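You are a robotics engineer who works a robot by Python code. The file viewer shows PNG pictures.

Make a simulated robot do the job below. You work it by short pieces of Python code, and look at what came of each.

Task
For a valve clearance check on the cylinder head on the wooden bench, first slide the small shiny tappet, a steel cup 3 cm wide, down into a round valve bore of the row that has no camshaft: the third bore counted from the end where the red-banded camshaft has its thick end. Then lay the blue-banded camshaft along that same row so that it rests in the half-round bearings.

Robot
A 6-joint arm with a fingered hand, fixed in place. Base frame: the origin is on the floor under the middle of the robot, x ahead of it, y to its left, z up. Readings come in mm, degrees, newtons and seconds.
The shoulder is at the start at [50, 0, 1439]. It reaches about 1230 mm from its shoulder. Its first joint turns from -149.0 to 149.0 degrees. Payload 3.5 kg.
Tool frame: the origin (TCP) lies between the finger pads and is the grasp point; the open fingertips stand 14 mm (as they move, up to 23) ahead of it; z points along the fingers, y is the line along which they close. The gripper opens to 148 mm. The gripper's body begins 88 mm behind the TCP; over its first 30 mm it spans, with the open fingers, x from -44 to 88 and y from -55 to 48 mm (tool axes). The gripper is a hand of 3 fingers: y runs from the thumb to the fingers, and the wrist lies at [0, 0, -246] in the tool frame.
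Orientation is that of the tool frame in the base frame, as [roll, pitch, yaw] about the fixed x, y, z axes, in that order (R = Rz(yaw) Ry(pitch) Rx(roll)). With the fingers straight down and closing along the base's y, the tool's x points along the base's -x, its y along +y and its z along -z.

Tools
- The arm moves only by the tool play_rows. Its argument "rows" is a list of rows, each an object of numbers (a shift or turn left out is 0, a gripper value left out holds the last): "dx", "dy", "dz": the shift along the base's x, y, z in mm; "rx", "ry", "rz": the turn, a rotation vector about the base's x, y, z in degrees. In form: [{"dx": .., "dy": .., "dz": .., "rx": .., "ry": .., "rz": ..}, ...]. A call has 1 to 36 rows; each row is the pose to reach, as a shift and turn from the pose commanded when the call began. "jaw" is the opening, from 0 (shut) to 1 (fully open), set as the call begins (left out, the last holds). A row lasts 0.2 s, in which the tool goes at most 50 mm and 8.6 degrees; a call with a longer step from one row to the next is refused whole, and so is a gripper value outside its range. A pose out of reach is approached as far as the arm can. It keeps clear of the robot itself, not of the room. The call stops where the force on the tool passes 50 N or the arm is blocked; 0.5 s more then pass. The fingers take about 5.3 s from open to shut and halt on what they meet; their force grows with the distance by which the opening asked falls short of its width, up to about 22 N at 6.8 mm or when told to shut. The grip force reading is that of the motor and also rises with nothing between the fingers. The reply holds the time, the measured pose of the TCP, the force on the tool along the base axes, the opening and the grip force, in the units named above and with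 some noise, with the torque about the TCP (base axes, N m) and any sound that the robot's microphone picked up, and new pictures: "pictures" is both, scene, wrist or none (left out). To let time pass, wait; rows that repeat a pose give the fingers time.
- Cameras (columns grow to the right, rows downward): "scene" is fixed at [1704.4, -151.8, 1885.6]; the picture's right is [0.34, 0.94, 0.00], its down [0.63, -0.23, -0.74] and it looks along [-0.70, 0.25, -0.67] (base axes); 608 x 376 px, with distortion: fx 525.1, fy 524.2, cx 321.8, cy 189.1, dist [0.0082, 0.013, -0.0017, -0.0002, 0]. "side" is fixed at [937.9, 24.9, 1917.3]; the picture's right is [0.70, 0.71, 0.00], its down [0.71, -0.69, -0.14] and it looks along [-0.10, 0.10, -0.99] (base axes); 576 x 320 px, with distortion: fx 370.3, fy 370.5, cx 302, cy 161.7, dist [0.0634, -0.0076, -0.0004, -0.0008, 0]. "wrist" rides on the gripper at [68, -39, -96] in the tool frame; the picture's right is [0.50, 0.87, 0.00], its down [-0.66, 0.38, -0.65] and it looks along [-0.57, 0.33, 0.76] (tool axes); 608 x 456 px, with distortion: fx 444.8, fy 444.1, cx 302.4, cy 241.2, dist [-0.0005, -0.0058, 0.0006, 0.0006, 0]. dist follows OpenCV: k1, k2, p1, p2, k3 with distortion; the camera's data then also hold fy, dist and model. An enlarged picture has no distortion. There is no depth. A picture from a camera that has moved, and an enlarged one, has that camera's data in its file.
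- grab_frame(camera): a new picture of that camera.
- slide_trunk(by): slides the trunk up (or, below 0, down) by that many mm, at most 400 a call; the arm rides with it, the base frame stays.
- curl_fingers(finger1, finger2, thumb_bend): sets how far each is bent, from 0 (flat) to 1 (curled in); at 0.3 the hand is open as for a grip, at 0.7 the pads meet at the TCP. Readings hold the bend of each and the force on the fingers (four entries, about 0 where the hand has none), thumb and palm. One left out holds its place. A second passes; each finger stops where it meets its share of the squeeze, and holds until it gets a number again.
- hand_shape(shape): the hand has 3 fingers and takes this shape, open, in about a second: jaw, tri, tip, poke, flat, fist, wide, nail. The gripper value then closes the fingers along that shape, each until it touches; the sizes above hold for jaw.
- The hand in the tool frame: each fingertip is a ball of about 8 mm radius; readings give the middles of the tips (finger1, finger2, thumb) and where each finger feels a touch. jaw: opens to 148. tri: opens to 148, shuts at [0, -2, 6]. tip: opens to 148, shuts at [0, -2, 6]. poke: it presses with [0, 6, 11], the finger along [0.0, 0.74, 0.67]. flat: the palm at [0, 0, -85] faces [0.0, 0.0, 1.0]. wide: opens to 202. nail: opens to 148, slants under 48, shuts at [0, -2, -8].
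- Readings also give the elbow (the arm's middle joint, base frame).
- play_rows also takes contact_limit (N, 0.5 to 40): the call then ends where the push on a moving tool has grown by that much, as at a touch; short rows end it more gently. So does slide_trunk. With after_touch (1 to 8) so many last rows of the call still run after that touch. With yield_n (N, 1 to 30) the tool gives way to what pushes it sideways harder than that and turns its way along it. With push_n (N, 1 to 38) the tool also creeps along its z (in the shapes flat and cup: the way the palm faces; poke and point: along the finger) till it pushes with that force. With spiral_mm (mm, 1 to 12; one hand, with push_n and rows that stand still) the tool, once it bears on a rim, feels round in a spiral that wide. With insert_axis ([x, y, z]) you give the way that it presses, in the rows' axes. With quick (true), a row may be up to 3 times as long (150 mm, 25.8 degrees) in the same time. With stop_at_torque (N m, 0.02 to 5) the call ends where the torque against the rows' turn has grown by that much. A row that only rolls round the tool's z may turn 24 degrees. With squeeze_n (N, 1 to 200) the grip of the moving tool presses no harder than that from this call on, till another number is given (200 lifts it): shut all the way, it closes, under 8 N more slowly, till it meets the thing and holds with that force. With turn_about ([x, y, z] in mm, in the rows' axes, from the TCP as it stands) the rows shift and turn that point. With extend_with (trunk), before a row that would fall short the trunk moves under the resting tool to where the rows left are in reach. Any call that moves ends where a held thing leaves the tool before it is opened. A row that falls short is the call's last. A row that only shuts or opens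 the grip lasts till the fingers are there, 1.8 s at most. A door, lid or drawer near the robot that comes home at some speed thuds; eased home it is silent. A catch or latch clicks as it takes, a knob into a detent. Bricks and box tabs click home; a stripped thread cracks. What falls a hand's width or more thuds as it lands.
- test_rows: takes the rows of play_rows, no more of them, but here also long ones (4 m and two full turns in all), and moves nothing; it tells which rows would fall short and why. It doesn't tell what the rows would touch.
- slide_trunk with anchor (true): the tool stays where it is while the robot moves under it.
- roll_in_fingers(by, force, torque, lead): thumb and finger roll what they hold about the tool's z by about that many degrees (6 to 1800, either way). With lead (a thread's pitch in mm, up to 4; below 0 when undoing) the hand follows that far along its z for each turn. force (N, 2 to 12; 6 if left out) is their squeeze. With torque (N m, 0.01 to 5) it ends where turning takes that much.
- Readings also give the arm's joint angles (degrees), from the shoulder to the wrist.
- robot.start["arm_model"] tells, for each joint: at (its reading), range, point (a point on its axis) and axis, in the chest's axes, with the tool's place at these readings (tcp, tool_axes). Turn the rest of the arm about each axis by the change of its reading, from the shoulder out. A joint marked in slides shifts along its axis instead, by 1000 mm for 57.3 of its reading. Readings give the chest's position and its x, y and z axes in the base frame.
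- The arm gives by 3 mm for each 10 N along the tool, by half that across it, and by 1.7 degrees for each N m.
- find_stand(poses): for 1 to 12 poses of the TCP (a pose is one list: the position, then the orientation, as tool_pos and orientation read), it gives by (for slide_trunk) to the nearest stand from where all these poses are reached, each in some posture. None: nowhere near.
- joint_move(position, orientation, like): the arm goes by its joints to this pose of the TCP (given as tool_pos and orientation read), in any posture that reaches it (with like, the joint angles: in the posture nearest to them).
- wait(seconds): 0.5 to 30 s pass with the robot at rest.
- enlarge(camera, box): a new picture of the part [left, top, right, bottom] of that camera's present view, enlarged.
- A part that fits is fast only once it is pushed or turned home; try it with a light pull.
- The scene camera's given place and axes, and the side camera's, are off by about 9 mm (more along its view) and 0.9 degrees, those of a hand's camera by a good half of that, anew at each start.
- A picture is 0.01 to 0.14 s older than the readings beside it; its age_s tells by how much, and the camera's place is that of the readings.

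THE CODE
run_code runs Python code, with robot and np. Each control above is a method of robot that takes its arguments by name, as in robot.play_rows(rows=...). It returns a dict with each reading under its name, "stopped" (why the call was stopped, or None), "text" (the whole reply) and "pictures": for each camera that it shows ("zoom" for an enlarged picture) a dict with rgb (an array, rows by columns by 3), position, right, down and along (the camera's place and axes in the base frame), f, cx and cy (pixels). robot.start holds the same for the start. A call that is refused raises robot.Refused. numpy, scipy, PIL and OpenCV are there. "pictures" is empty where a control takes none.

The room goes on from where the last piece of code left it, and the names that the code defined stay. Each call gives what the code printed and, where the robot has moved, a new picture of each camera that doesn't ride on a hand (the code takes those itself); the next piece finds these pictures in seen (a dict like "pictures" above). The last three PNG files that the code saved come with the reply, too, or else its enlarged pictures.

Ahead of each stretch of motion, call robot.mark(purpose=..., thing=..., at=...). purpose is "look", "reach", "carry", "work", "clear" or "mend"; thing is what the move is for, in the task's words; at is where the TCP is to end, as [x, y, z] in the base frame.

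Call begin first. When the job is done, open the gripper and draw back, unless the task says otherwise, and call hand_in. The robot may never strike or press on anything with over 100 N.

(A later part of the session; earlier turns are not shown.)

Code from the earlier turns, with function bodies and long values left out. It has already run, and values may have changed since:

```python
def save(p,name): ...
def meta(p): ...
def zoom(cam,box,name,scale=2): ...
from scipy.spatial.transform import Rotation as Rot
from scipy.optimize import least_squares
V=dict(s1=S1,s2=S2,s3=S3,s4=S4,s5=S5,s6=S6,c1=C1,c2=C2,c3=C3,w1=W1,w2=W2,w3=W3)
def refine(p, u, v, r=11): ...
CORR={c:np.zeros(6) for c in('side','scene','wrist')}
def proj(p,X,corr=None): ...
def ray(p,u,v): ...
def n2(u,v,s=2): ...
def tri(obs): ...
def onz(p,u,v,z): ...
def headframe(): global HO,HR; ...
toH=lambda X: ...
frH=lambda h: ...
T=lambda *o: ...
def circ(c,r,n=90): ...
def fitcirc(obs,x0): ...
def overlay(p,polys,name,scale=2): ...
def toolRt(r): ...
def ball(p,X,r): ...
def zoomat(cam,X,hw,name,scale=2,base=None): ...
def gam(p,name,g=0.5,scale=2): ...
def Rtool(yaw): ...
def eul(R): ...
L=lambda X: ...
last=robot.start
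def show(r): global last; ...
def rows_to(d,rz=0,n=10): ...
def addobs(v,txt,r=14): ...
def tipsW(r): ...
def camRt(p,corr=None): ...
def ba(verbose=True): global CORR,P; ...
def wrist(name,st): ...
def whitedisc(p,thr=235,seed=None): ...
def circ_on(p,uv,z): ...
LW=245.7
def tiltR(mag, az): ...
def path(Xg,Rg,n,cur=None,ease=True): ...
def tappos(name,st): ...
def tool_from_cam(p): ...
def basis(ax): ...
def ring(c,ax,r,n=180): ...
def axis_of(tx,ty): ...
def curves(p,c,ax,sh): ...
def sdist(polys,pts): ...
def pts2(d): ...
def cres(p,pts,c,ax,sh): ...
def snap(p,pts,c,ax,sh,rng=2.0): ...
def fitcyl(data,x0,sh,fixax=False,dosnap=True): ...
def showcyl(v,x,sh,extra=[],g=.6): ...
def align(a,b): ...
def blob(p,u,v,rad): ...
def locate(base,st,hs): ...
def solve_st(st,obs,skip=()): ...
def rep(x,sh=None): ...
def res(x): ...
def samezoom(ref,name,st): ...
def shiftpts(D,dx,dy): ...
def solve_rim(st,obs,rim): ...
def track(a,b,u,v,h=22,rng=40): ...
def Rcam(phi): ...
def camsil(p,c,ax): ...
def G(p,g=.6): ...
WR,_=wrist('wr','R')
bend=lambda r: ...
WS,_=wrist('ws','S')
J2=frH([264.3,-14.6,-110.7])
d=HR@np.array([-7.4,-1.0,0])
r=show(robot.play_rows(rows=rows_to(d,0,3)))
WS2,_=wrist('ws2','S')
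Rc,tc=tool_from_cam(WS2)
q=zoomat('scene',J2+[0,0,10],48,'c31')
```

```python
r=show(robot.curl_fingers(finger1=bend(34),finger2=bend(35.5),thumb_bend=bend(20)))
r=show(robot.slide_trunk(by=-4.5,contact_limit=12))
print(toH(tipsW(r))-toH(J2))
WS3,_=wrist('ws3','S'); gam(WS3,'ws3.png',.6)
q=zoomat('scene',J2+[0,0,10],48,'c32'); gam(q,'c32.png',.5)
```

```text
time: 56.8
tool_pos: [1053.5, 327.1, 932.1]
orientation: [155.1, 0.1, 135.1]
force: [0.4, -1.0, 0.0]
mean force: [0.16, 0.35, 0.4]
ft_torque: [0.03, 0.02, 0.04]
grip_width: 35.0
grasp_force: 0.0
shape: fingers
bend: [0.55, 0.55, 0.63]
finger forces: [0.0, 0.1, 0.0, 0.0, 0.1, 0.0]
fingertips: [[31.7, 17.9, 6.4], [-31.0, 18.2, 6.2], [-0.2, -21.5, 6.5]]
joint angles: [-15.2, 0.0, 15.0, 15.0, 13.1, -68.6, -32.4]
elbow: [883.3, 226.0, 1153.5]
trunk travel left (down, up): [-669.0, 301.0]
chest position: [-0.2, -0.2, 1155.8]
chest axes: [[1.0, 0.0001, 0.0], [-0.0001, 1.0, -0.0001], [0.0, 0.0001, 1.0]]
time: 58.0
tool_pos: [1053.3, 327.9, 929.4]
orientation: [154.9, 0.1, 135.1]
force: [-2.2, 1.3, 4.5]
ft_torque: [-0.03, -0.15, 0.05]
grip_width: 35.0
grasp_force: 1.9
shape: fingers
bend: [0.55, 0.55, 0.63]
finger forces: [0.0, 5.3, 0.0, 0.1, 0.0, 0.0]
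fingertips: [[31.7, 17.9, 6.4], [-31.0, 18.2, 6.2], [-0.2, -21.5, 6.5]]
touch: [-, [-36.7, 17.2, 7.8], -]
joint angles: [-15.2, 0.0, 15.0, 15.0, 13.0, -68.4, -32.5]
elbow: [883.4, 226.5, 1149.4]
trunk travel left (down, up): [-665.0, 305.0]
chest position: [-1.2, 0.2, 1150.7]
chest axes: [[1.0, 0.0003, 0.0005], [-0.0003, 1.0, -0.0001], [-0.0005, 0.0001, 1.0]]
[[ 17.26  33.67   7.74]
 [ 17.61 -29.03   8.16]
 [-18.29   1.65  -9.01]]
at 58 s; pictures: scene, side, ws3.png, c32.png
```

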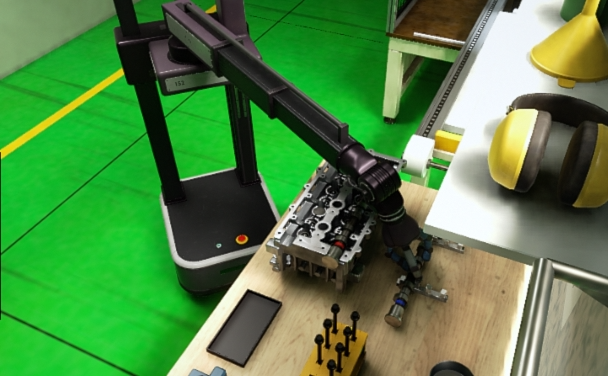

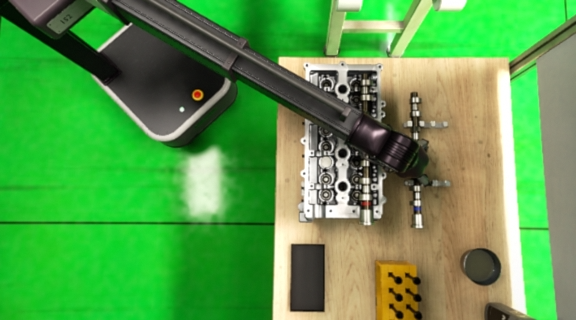

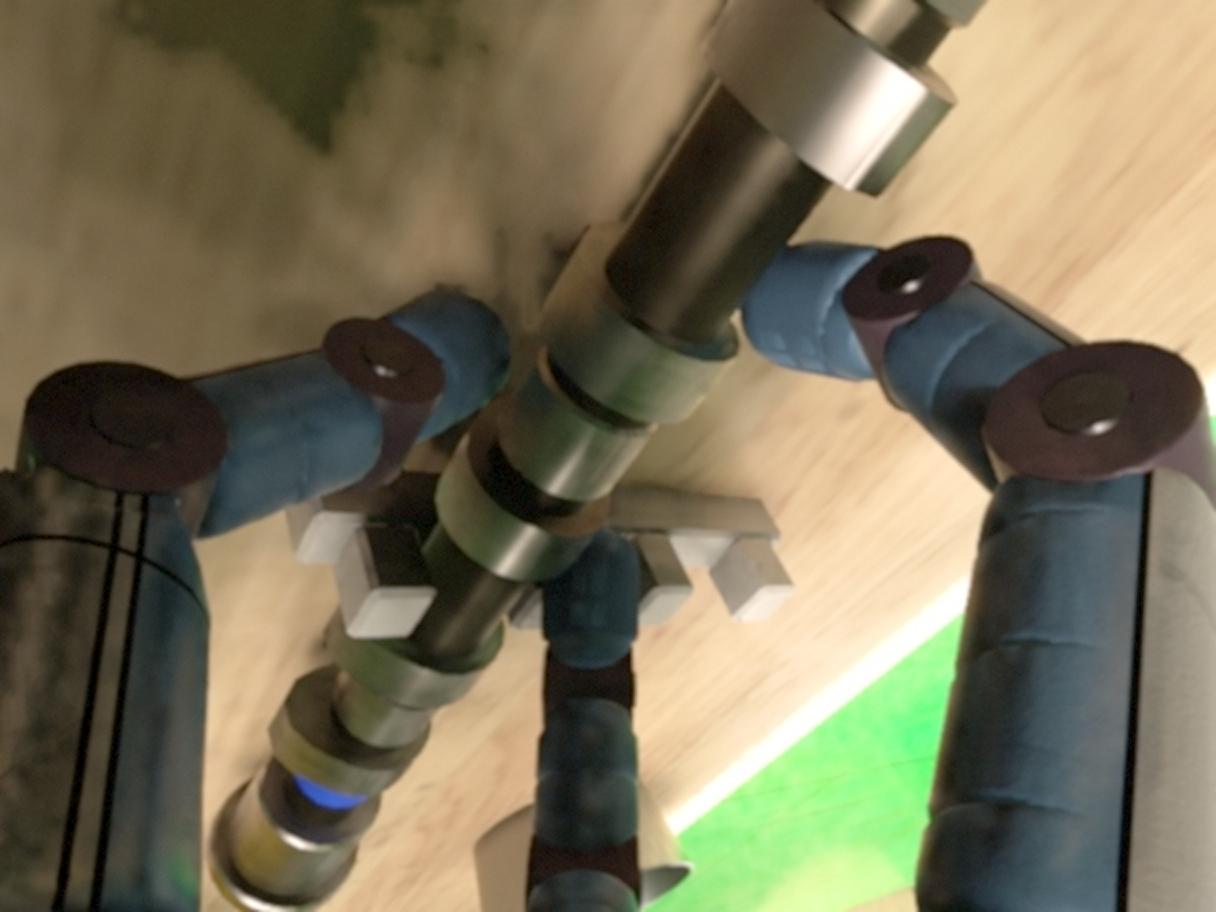

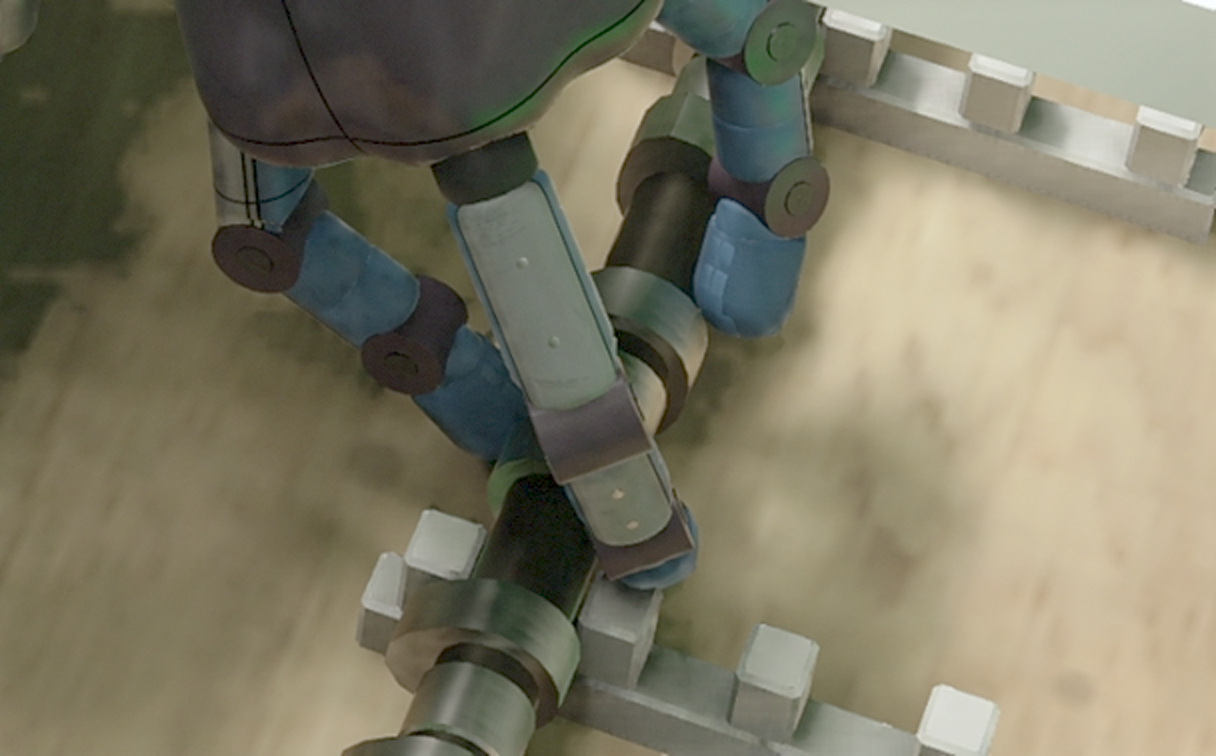

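```python
r=show(robot.curl_fingers(finger1=bend(27),finger2=bend(30),thumb_bend=bend(9)))
print(toH(tipsW(r))-toH(J2))
WS4,_=wrist('ws4','S'); gam(WS4,'ws4.png',.6)
q=zoomat('scene',J2+[0,0,10],48,'c33'); gam(q,'c33.png',.5)
```

```text
time: 59.3
tool_pos: [1053.3, 326.6, 928.6]
orientation: [155.0, 0.0, 135.3]
force: [-3.9, 0.2, -0.3]
mean force: [-2.93, 0.65, 4.02]
ft_torque: [-0.06, -0.13, 0.14]
grip_width: 27.7
grasp_force: 22.3
shape: fingers
bend: [0.56, 0.55, 0.69]
finger forces: [9.3, 17.4, 0.0, 0.0, 18.6, 0.0]
fingertips: [[29.4, 18.7, 6.4], [-29.7, 18.8, 6.8], [0.1, -12.4, 7.2]]
touch: [[23.3, 15.6, 6.9], [-29.6, 15.4, 6.6], [-0.5, -8.3, 7.1]]
joint angles: [-15.2, 0.0, 15.0, 15.0, 13.0, -68.6, -32.7]
elbow: [882.4, 226.9, 1151.2]
trunk travel left (down, up): [-665.0, 305.0]
chest position: [-0.9, 0.1, 1150.5]
chest axes: [[1.0, -0.0001, 0.0003], [0.0001, 1.0, -0.0001], [-0.0003, 0.0001, 1.0]]
[[ 16.97  30.52   7.3 ]
 [ 17.6  -28.58   6.98]
 [-10.7    1.05  -6.57]]
at 59 s; pictures: scene, side, ws4.png, c33.png
```

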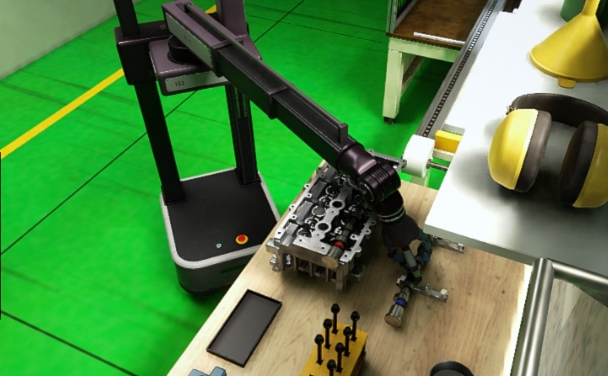

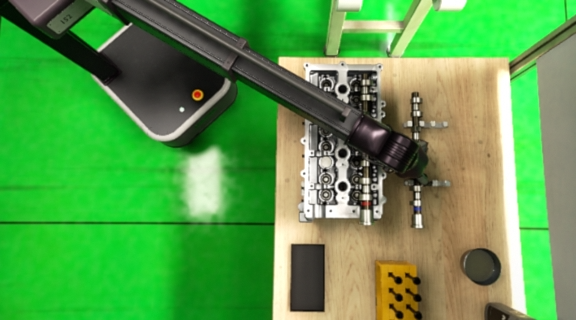

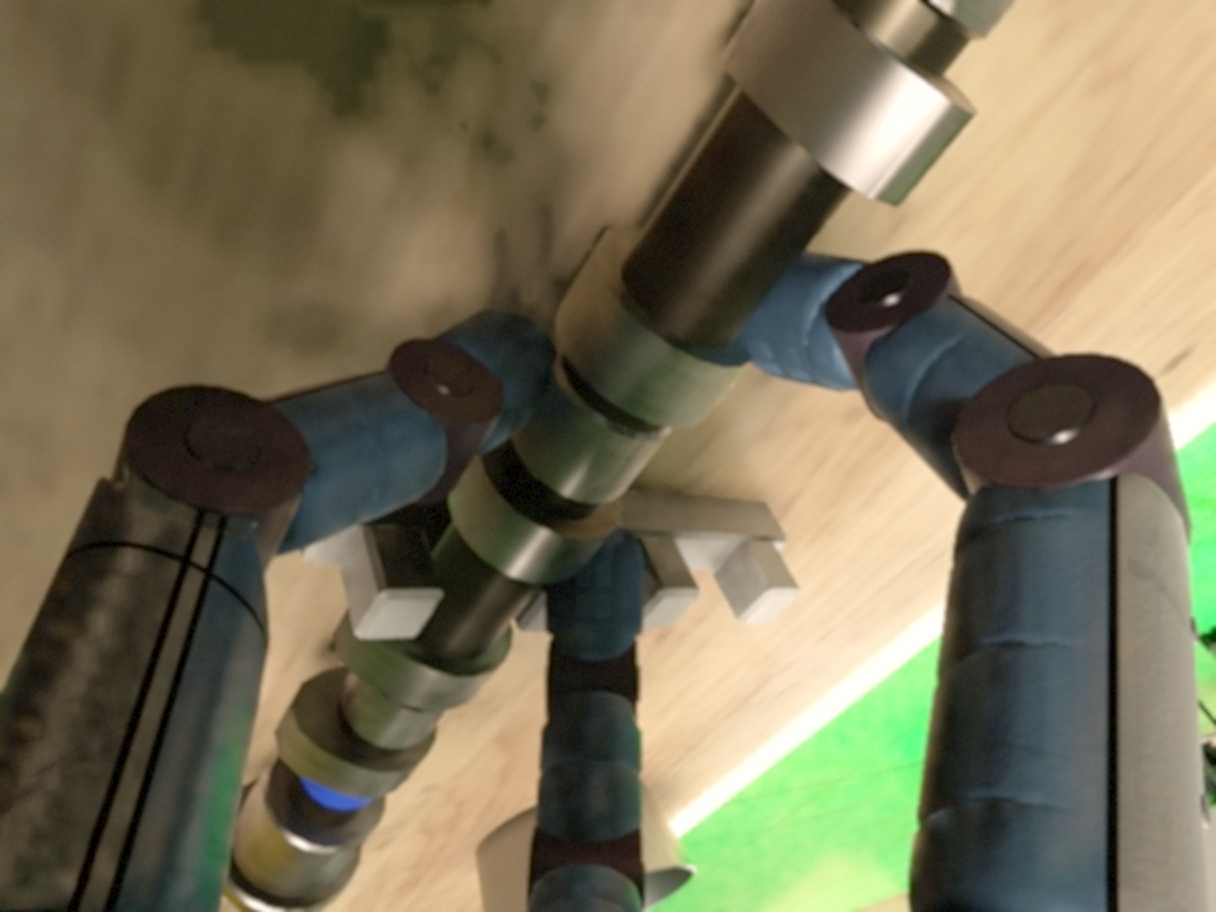

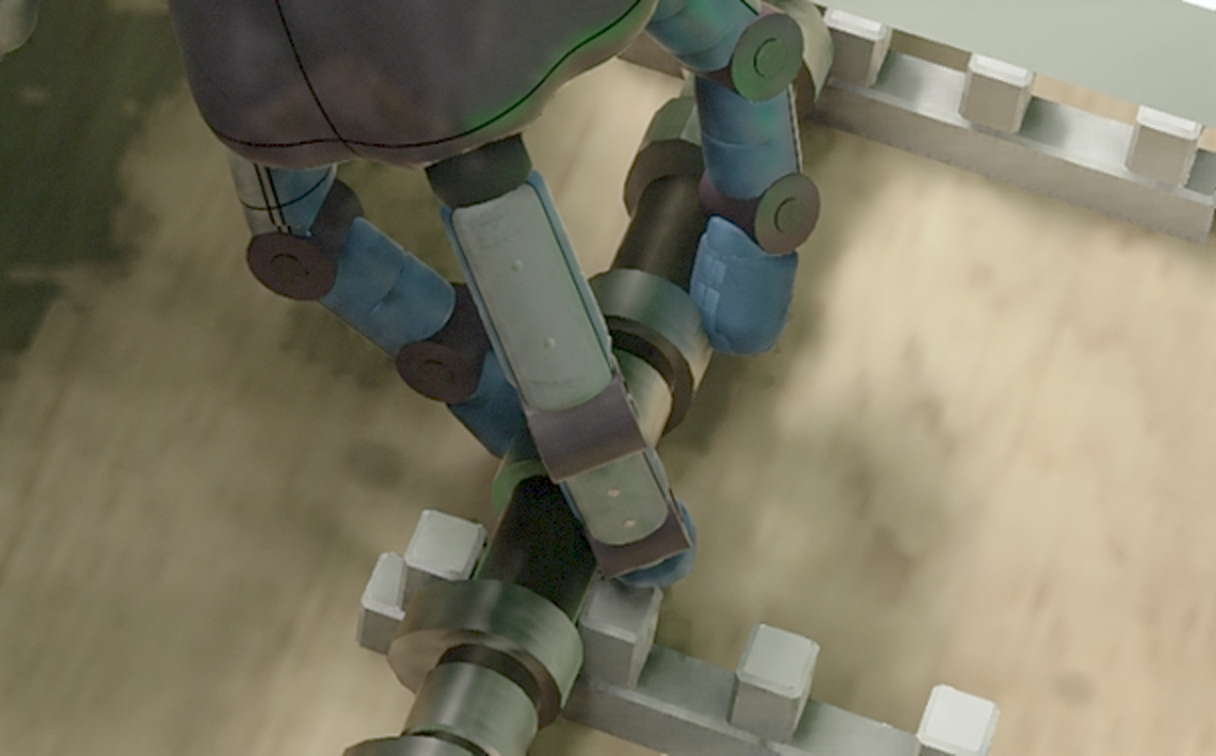

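```python
robot.mark(purpose='carry',thing='blue-banded camshaft',at=L(frH([1,-1,6])))
r=show(robot.slide_trunk(by=13)); RT=r
WT,_=wrist('wt','T'); CORR['T']=np.zeros(6); camRt(WT)
overlay(G(WT),camsil(WT,J2+[0,0,11],HR[:,1]),'wt.png')
q=zoomat('scene',J2+[20,-20,10],90,'c34'); overlay(G(q,.5),camsil(q,J2+[0,0,11],HR[:,1]),'c34.png')
q=zoomat('side',frH([263,0,-110]),135,'s16'); overlay(q,camsil(q,J2+[0,0,11],HR[:,1]),'s16.png')
```

```text
time: 60.4
tool_pos: [1054.7, 326.1, 938.7]
orientation: [155.3, 0.1, 135.4]
force: [-0.9, -0.1, -10.1]
ft_torque: [-0.09, -0.06, 0.1]
grip_width: 27.7
grasp_force: 17.9
shape: fingers
bend: [0.56, 0.55, 0.68]
finger forces: [7.6, 9.6, 0.1, 0.0, 18.9, 0.0]
fingertips: [[28.8, 17.8, 8.2], [-30.3, 17.4, 6.8], [-0.4, -14.7, 8.0]]
touch: [[23.9, 14.3, 6.4], [-26.1, 15.6, 7.2], [-0.8, -8.9, 7.3]]
joint angles: [-15.2, 0.0, 15.0, 15.0, 12.9, -68.7, -32.6]
elbow: [885.9, 228.0, 1163.3]
trunk travel left (down, up): [-678.0, 292.0]
chest position: [1.8, -0.6, 1164.3]
chest axes: [[1.0, -0.0002, -0.0009], [0.0002, 1.0, -0.0003], [0.0009, 0.0003, 1.0]]
at 60 s; pictures: scene, side, wt.png, c34.png, s16.png
```

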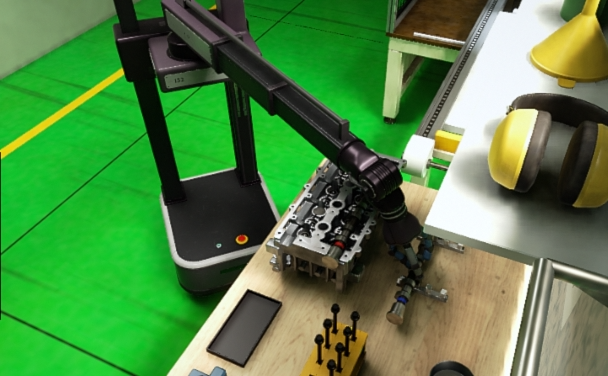

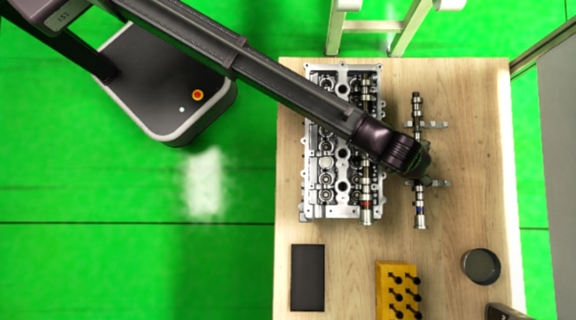

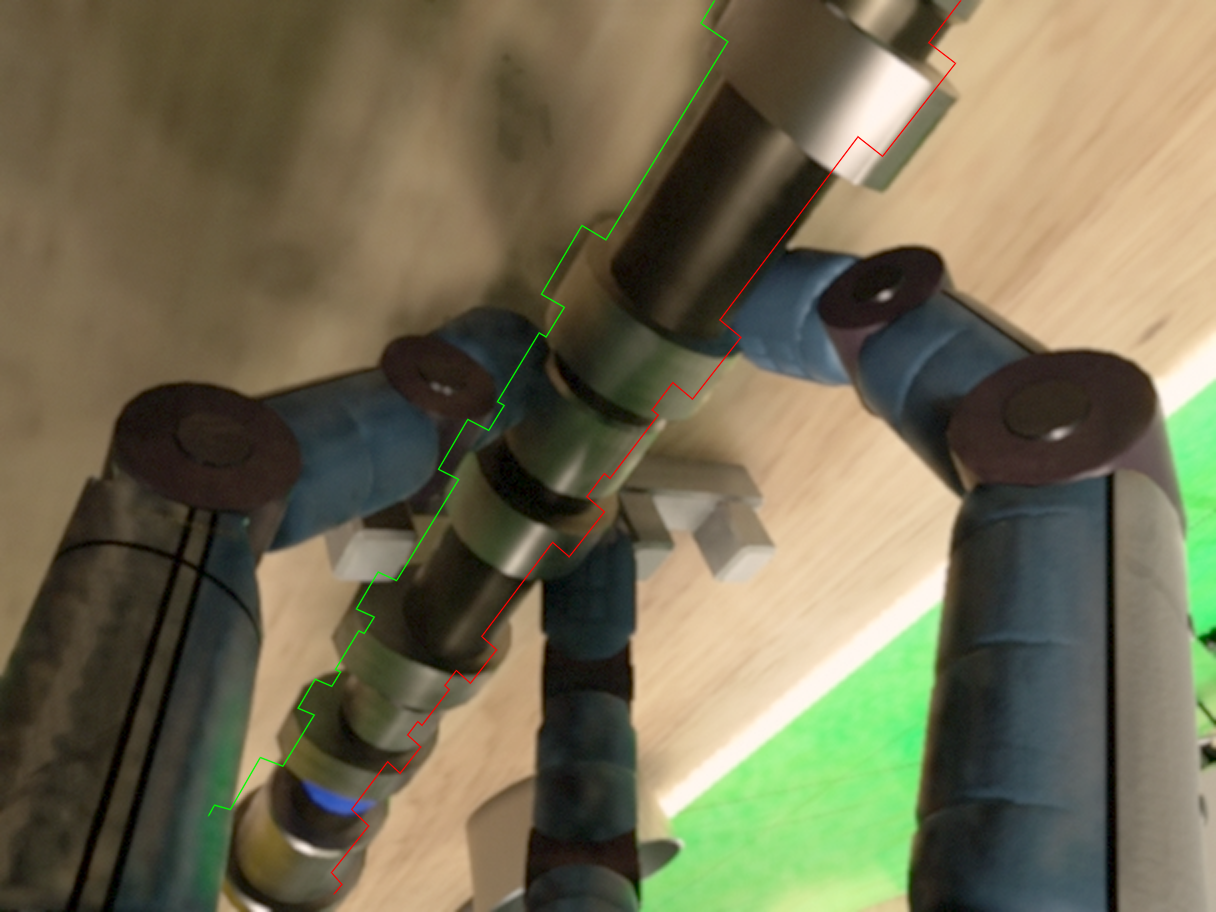

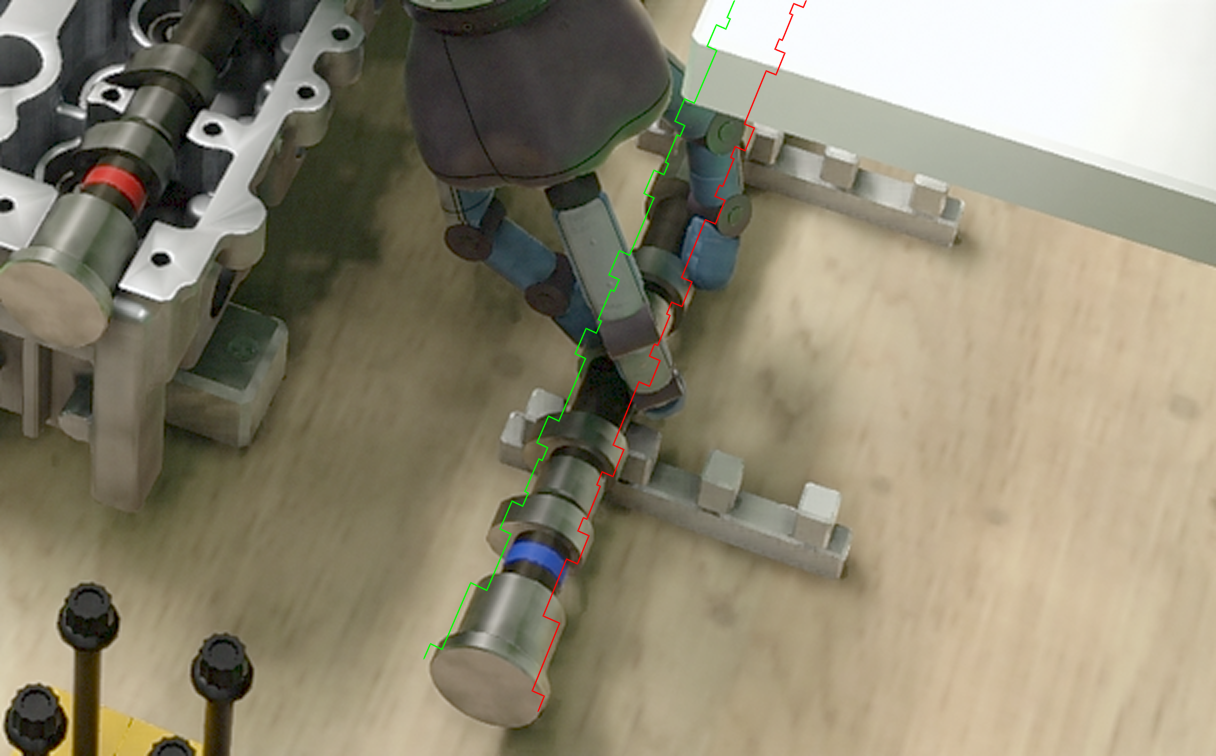

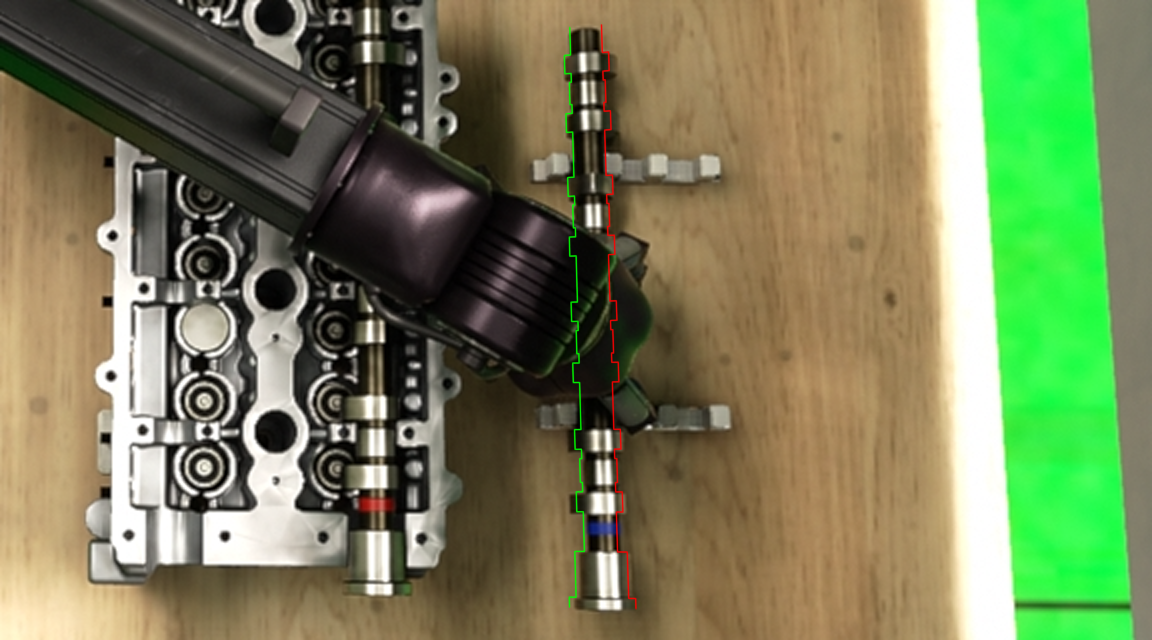

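```python
r=show(robot.slide_trunk(by=160)); RU=r
WU,_=wrist('wu','U'); CORR['U']=np.zeros(6); camRt(WU)
JU=J2+[0,0,170]
overlay(G(WU),camsil(WU,JU,HR[:,1]),'wu.png')
q=zoomat('scene',JU+[30,-30,0],100,'c35'); gam(q,'c35.png',.6)
q=zoomat('side',JU+HR[:,1]*20,170,'s17')
```

```text
time: 62.6
tool_pos: [1054.6, 326.5, 1102.4]
orientation: [155.2, 0.1, 135.1]
force: [-0.6, -0.3, -10.0]
ft_torque: [-0.08, -0.01, 0.03]
grip_width: 27.9
grasp_force: 18.3
shape: fingers
bend: [0.56, 0.55, 0.69]
finger forces: [8.5, 10.3, 0.0, 0.1, 18.5, 0.0]
fingertips: [[26.8, 19.1, 7.4], [-31.5, 15.7, 6.9], [-0.4, -14.7, 8.0]]
touch: [[24.1, 16.2, 7.1], [-27.6, 12.1, 7.2], [0.4, -8.6, 6.7]]
joint angles: [-15.2, 0.0, 15.0, 15.0, 12.9, -68.6, -32.4]
elbow: [881.3, 226.0, 1328.7]
trunk travel left (down, up): [-838.0, 132.0]
chest position: [1.3, -0.2, 1325.2]
chest axes: [[1.0, 0.0, -0.001], [0.0, 1.0, -0.0004], [0.001, 0.0004, 1.0]]
at 63 s; pictures: scene, side, wu.png, c35.png, s17.png
```

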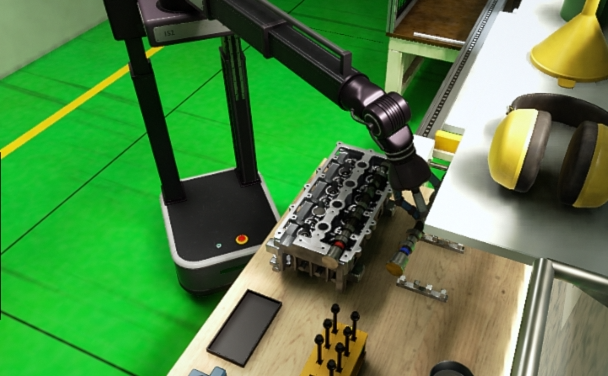

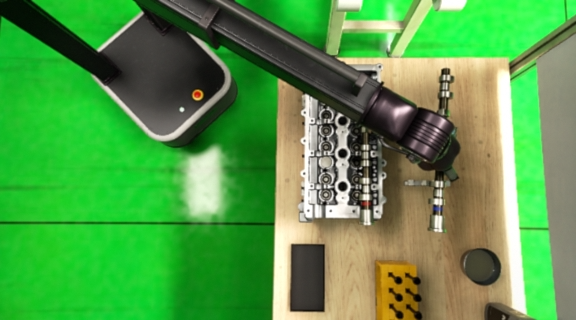

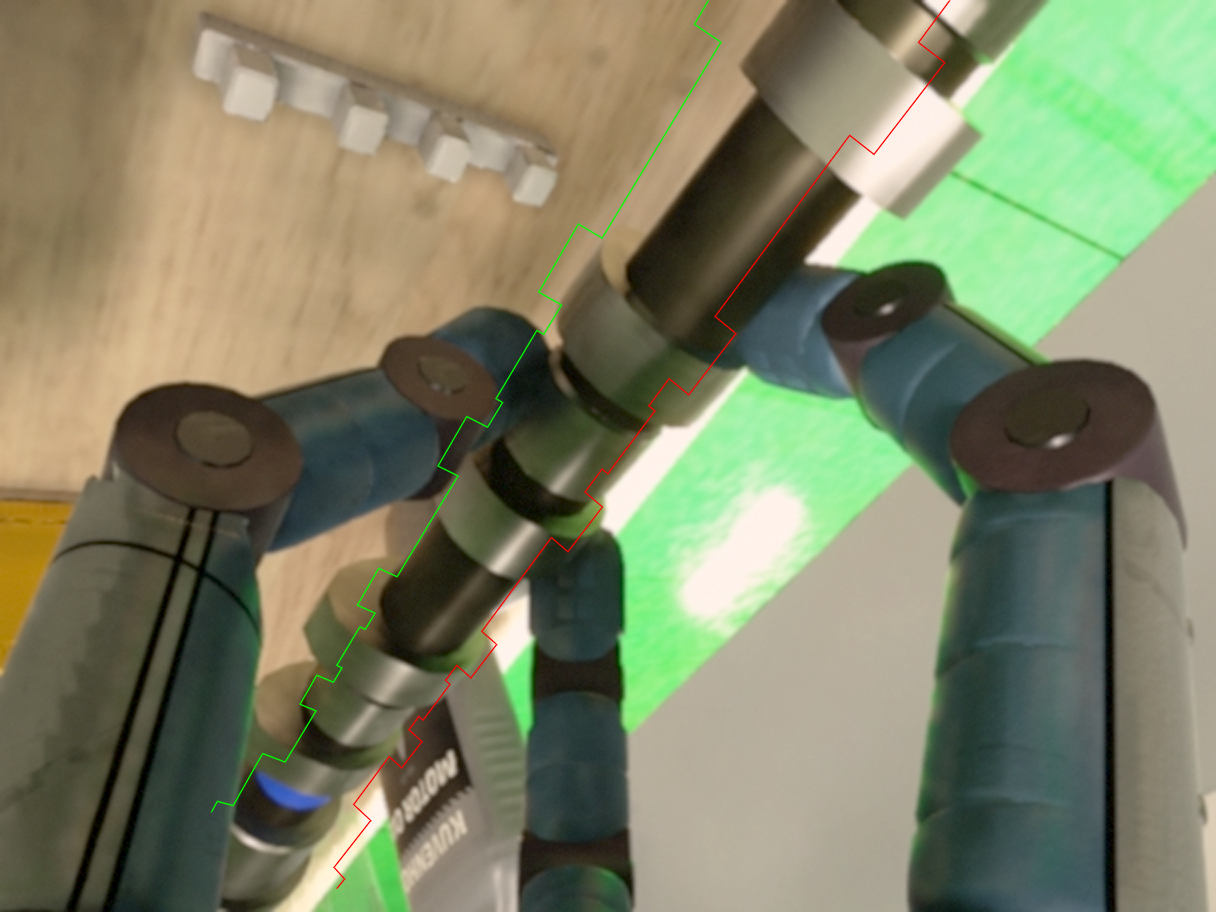

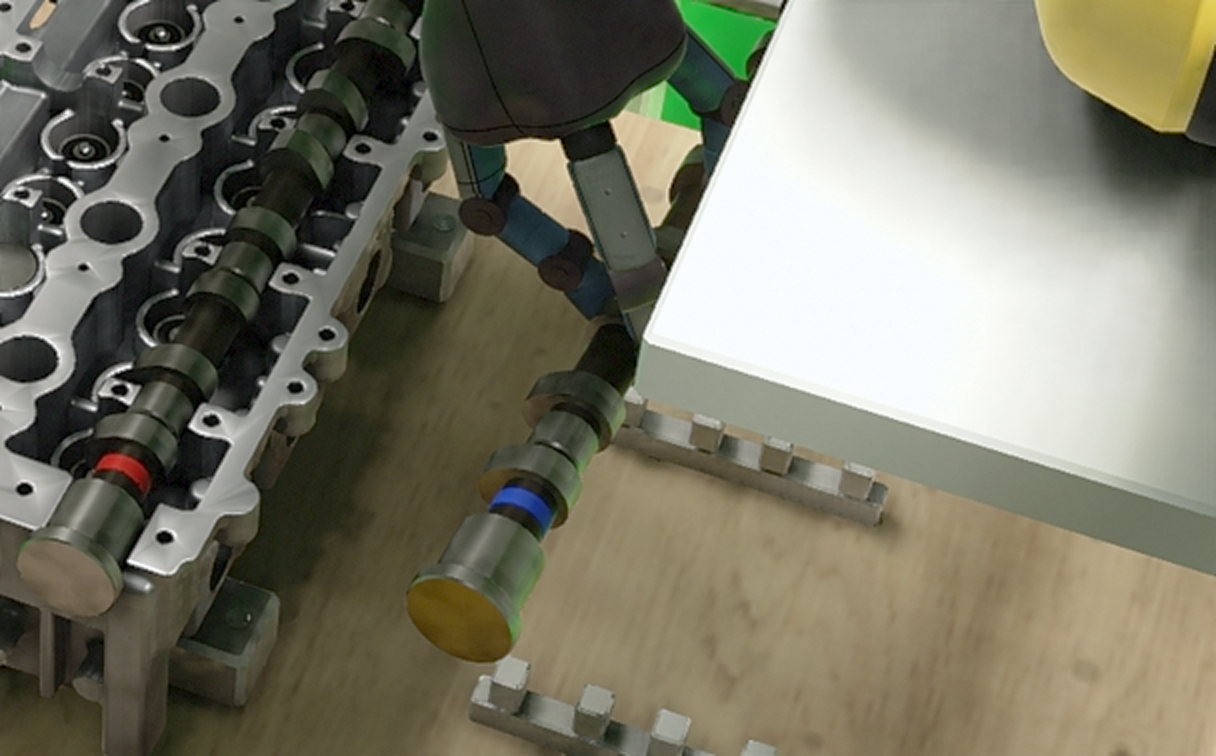

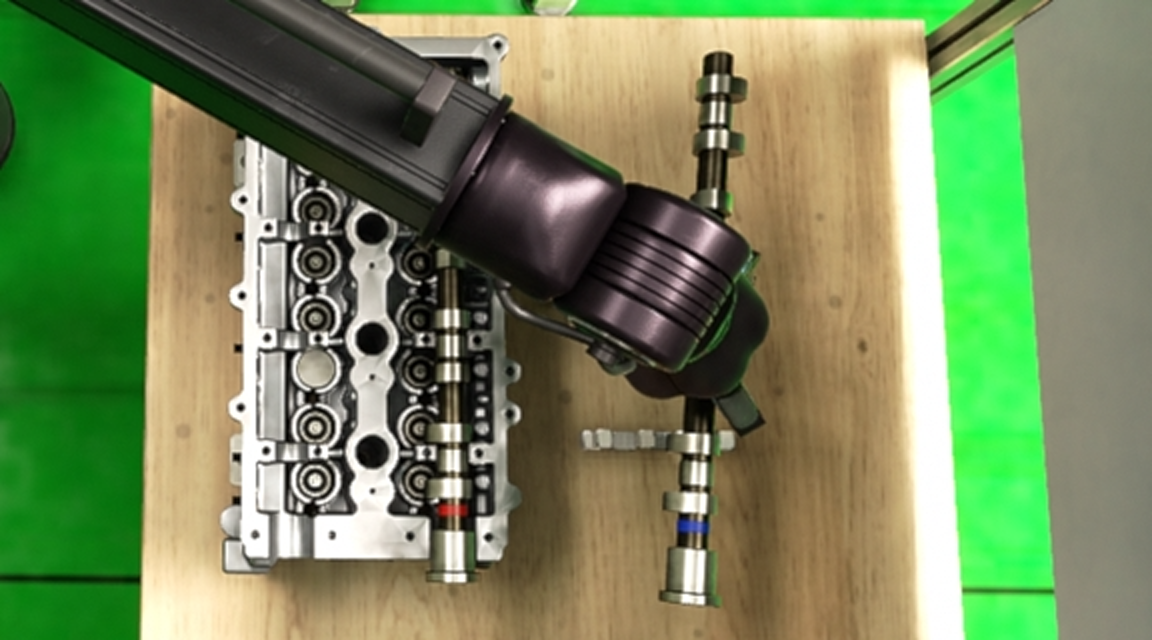

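```python
def camax(yaw,pitch):
    a=np.array([np.tan(np.radians(yaw)),1,np.tan(np.radians(pitch))]); return HR@(a/np.linalg.norm(a))
def fitcam(x0,edges,cents,rims=()):
    # edges: (view,u,v,radius) silhouette points; cents: (view,u,v,s) axis points; rims: (view,u,v,s,radius) points on a rim circle
    def res(x):
        c=frH(x[:3]); ax=camax(*x[3:]); r=[]
        for v,u,w_,rad in edges:
            t,d=ray(V[v],*n2(u,w_)); n=np.cross(d,ax); n/=np.linalg.norm(n); r.append((abs((c-t)@n)-rad)*(0.4 if V[v]['cam']=='wrist' else 1))
        for v,u,w_,s_ in cents:
            t,d=ray(V[v],*n2(u,w_)); r+=list(np.cross(c+ax*s_-t,d))
        for v,u,w_,s_,rad in rims:
            X=c+ax*s_; r+=list(sdist([proj(V[v],ring(X,ax,rad))],np.array([n2(u,w_)]))[0]*((X-V[v]['position'])@V[v]['along'])/V[v]['f'])
        return np.array(r)
    s=least_squares(res,x0); print('J2 b,a,z yaw pitch',s.x,'sd',.3*np.sqrt(np.diag(np.linalg.inv(s.jac.T@s.jac))),'res',s.fun); return s.x
xu=fitcam([264,-14,59,4,0],[('s17',704,63,9.7),('s17',733,64,9.7),('s17',698,172,9.7),('s17',728,174,9.7),('s17',684,415,9.7),('s17',714,417,9.7),('s17',666,570,15.3),('s17',713,573,15.3),('s17',658,597,19.3),('s17',719,601,19.3),
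('wu',740,120,9.7),('wu',650,235,9.7),('wu',845,210,9.7),('wu',400,570,9.7),('wu',490,600,9.7)],[('c35',459,621,-163.4),('s17',688,604,-163.4),('s17',719,54,203.5)])
R,t=toolRt(RU); CJ=R.T@(frH(xu[:3])-t); CA=R.T@camax(*xu[3:]); print(CJ,np.degrees(CA))
```

```text
J2 b,a,z yaw pitch [265.91 -15.88  60.71   5.06   0.67] sd [0.18 0.23 0.43 0.06 0.14] res [-0.33 -0.75 -0.55 -0.07 -0.64 -0.42 -0.79 -1.48 -0.9  -1.04 -0.56 -0.44 -0.02 -0.66 -0.52  0.4   0.01 -0.27 -0.14 -0.05 -0.05 -0.25  0.03  0.02]
[-1.28 -0.23  8.26] [57.05  5.06  1.49]
at 63 s; pictures: none, as the robot has not moved
```

```python
def j6(t,R):
    wv=t-LW*R[:,2]; u=np.array([wv[0]-50,wv[1],0]); u/=np.linalg.norm(u); return -np.degrees(np.arccos(R[:,2]@u))
for phi in (30,29,28,27,26):
    R=Rcam(phi); RPl=align(R@CA,HR[:,1])@R; tPl=frH([0,-3,0])-RPl@CJ; print(phi,j6(tPl,RPl))
    if j6(tPl,RPl)>-113.8: break
rows=path(tPl,RPl,22); tr=robot.test_rows(rows=rows)['text']; print(tPl,tr,min(x['dz'] for x in rows)); assert tr.startswith('every')
# lowest point of the camshaft along the way
R0_,t0_=toolRt(last)
for x in rows[::2]:
    Rk=Rot.from_rotvec(np.radians([x['rx'],x['ry'],x['rz']])).as_matrix()@R0_; tk=t0_+[x['dx'],x['dy'],x['dz']]
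    print(toH(tk+Rk@(CJ-163*CA)),toH(tk+Rk@(CJ+180*CA)))
```

```text
30 -116.44282985403211
29 -115.57819688992282
28 -114.71315774154134
27 -113.8478654537439
26 -112.98247010407712
[ 862.39  152.58 1041.5 ] every row is in reach
fingertips at the last pose, as now bent (base frame): [[850.0, 182.0, 1090.0], [892.0, 141.0, 1088.0], [851.0, 141.0, 1102.0]] -22.583713170352656
[ 250.   -178.16   58.29] [280.12 163.49  62.19]
[ 238.7  -177.63   54.66] [267.61 164.14  57.82]
[ 218.3  -176.66   48.98] [244.98 165.3   50.94]
[ 191.11 -175.36   43.22] [214.67 166.83  43.81]
[ 159.43 -173.83   39.17] [179.21 168.6   38.57]
[ 125.52 -172.19   38.11] [141.12 170.45  36.69]
[  91.65 -170.54   40.43] [103.01 172.27  38.71]
[  60.06 -168.98   45.62] [ 67.45 173.93  44.08]
[  33.   -167.64   52.35] [ 37.02 175.33  51.31]
[  12.73 -166.64   58.73] [ 14.27 176.36  58.28]
[   1.51 -166.08   62.74] [  1.69 176.92  62.69]
at 63 s; pictures: scene, side
```

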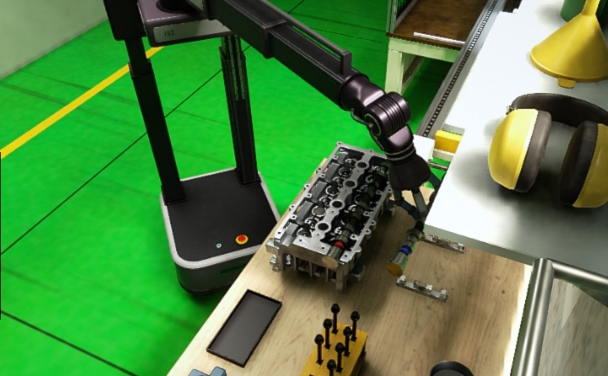

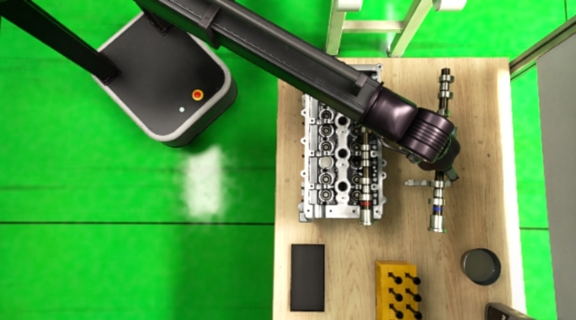

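```python
r=show(robot.slide_trunk(by=20))
R=Rcam(26.5); RPl=align(R@CA,HR[:,1])@R; tPl=frH([0,-3,0])-RPl@CJ
rows=path(tPl,RPl,22); tr=robot.test_rows(rows=rows)['text']; assert tr.startswith('every')
r=show(robot.play_rows(rows=rows))
if r['stopped'] is None and r['force'][2]<-8:
    r=show(robot.slide_trunk(by=-48)); RV=r
R,t=toolRt(r); JV=t+R@CJ; print(toH(JV))
WV,_=wrist('wv','V'); CORR['V']=np.zeros(6); camRt(WV)
overlay(G(WV),camsil(WV,JV,R@CA),'wv.png')
q=zoomat('scene',JV+[10,-10,0],120,'c36'); gam(q,'c36.png',.7)
q=zoomat('side',JV+HR[:,1]*20,165,'s18')
```

```text
time: 63.6
tool_pos: [1054.6, 327.2, 1121.4]
orientation: [155.3, 0.1, 135.1]
force: [-0.1, 0.0, -10.0]
ft_torque: [-0.09, -0.03, -0.03]
grip_width: 27.9
grasp_force: 18.9
shape: fingers
bend: [0.56, 0.55, 0.69]
finger forces: [8.5, 10.3, 0.0, 0.0, 18.6, 0.1]
fingertips: [[26.8, 19.1, 7.4], [-31.5, 15.7, 6.9], [-0.4, -14.7, 8.0]]
touch: [[24.5, 16.1, 7.2], [-28.3, 12.3, 6.4], [-0.4, -9.1, 7.0]]
joint angles: [-15.2, 0.0, 15.0, 15.0, 12.9, -68.6, -32.4]
elbow: [886.4, 228.3, 1344.4]
trunk travel left (down, up): [-858.0, 112.0]
chest position: [1.5, 0.5, 1344.8]
chest axes: [[1.0, 0.0, -0.001], [0.0, 1.0, -0.0005], [0.001, 0.0005, 1.0]]
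time: 68.9
tool_pos: [862.8, 151.6, 1124.3]
orientation: [-153.9, -3.6, 138.7]
force: [-0.1, -0.4, -10.1]
ft_torque: [-0.04, -0.03, -0.02]
grip_width: 28.2
grasp_force: 19.0
shape: fingers
bend: [0.56, 0.54, 0.69]
finger forces: [12.0, 11.4, 0.0, 0.0, 14.4, 0.0]
fingertips: [[25.9, 23.2, 7.9], [-33.0, 17.0, 7.2], [0.1, -11.5, 6.4]]
touch: [[23.5, 19.2, 6.7], [-29.5, 12.8, 6.6], [-1.2, -6.6, 7.1]]
joint angles: [-14.0, 0.0, 13.8, 13.8, -12.8, -113.1, -38.1]
elbow: [845.3, 198.0, 1344.7]
joints allow a turn about the tool's z of: [210.0, -130.0]
trunk travel left (down, up): [-858.0, 112.0]
chest position: [1.2, 0.2, 1344.5]
chest axes: [[1.0, 0.0, -0.0008], [0.0, 1.0, -0.0002], [0.0008, 0.0002, 1.0]]
time: 70.2
tool_pos: [861.7, 151.6, 1077.5]
orientation: [-153.9, -3.6, 138.7]
force: [-0.7, 0.2, -9.9]
ft_torque: [-0.05, -0.03, -0.01]
grip_width: 28.2
grasp_force: 19.1
shape: fingers
bend: [0.56, 0.54, 0.69]
finger forces: [12.2, 11.5, 0.0, 0.0, 14.4, 0.0]
fingertips: [[25.9, 23.2, 7.9], [-33.0, 17.0, 7.2], [0.1, -11.5, 6.4]]
touch: [[24.1, 19.0, 7.0], [-29.2, 14.0, 7.3], [-1.5, -7.2, 6.9]]
joint angles: [-14.0, 0.0, 13.8, 13.8, -12.8, -113.2, -38.0]
elbow: [846.8, 197.1, 1297.5]
trunk travel left (down, up): [-810.0, 160.0]
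chest position: [1.0, -0.0, 1298.1]
chest axes: [[1.0, 0.0, -0.0008], [0.0, 1.0, -0.0002], [0.0008, 0.0002, 1.0]]
[-1.21 -3.19 36.02]
at 70 s; pictures: scene, side, wv.png, c36.png, s18.png
```

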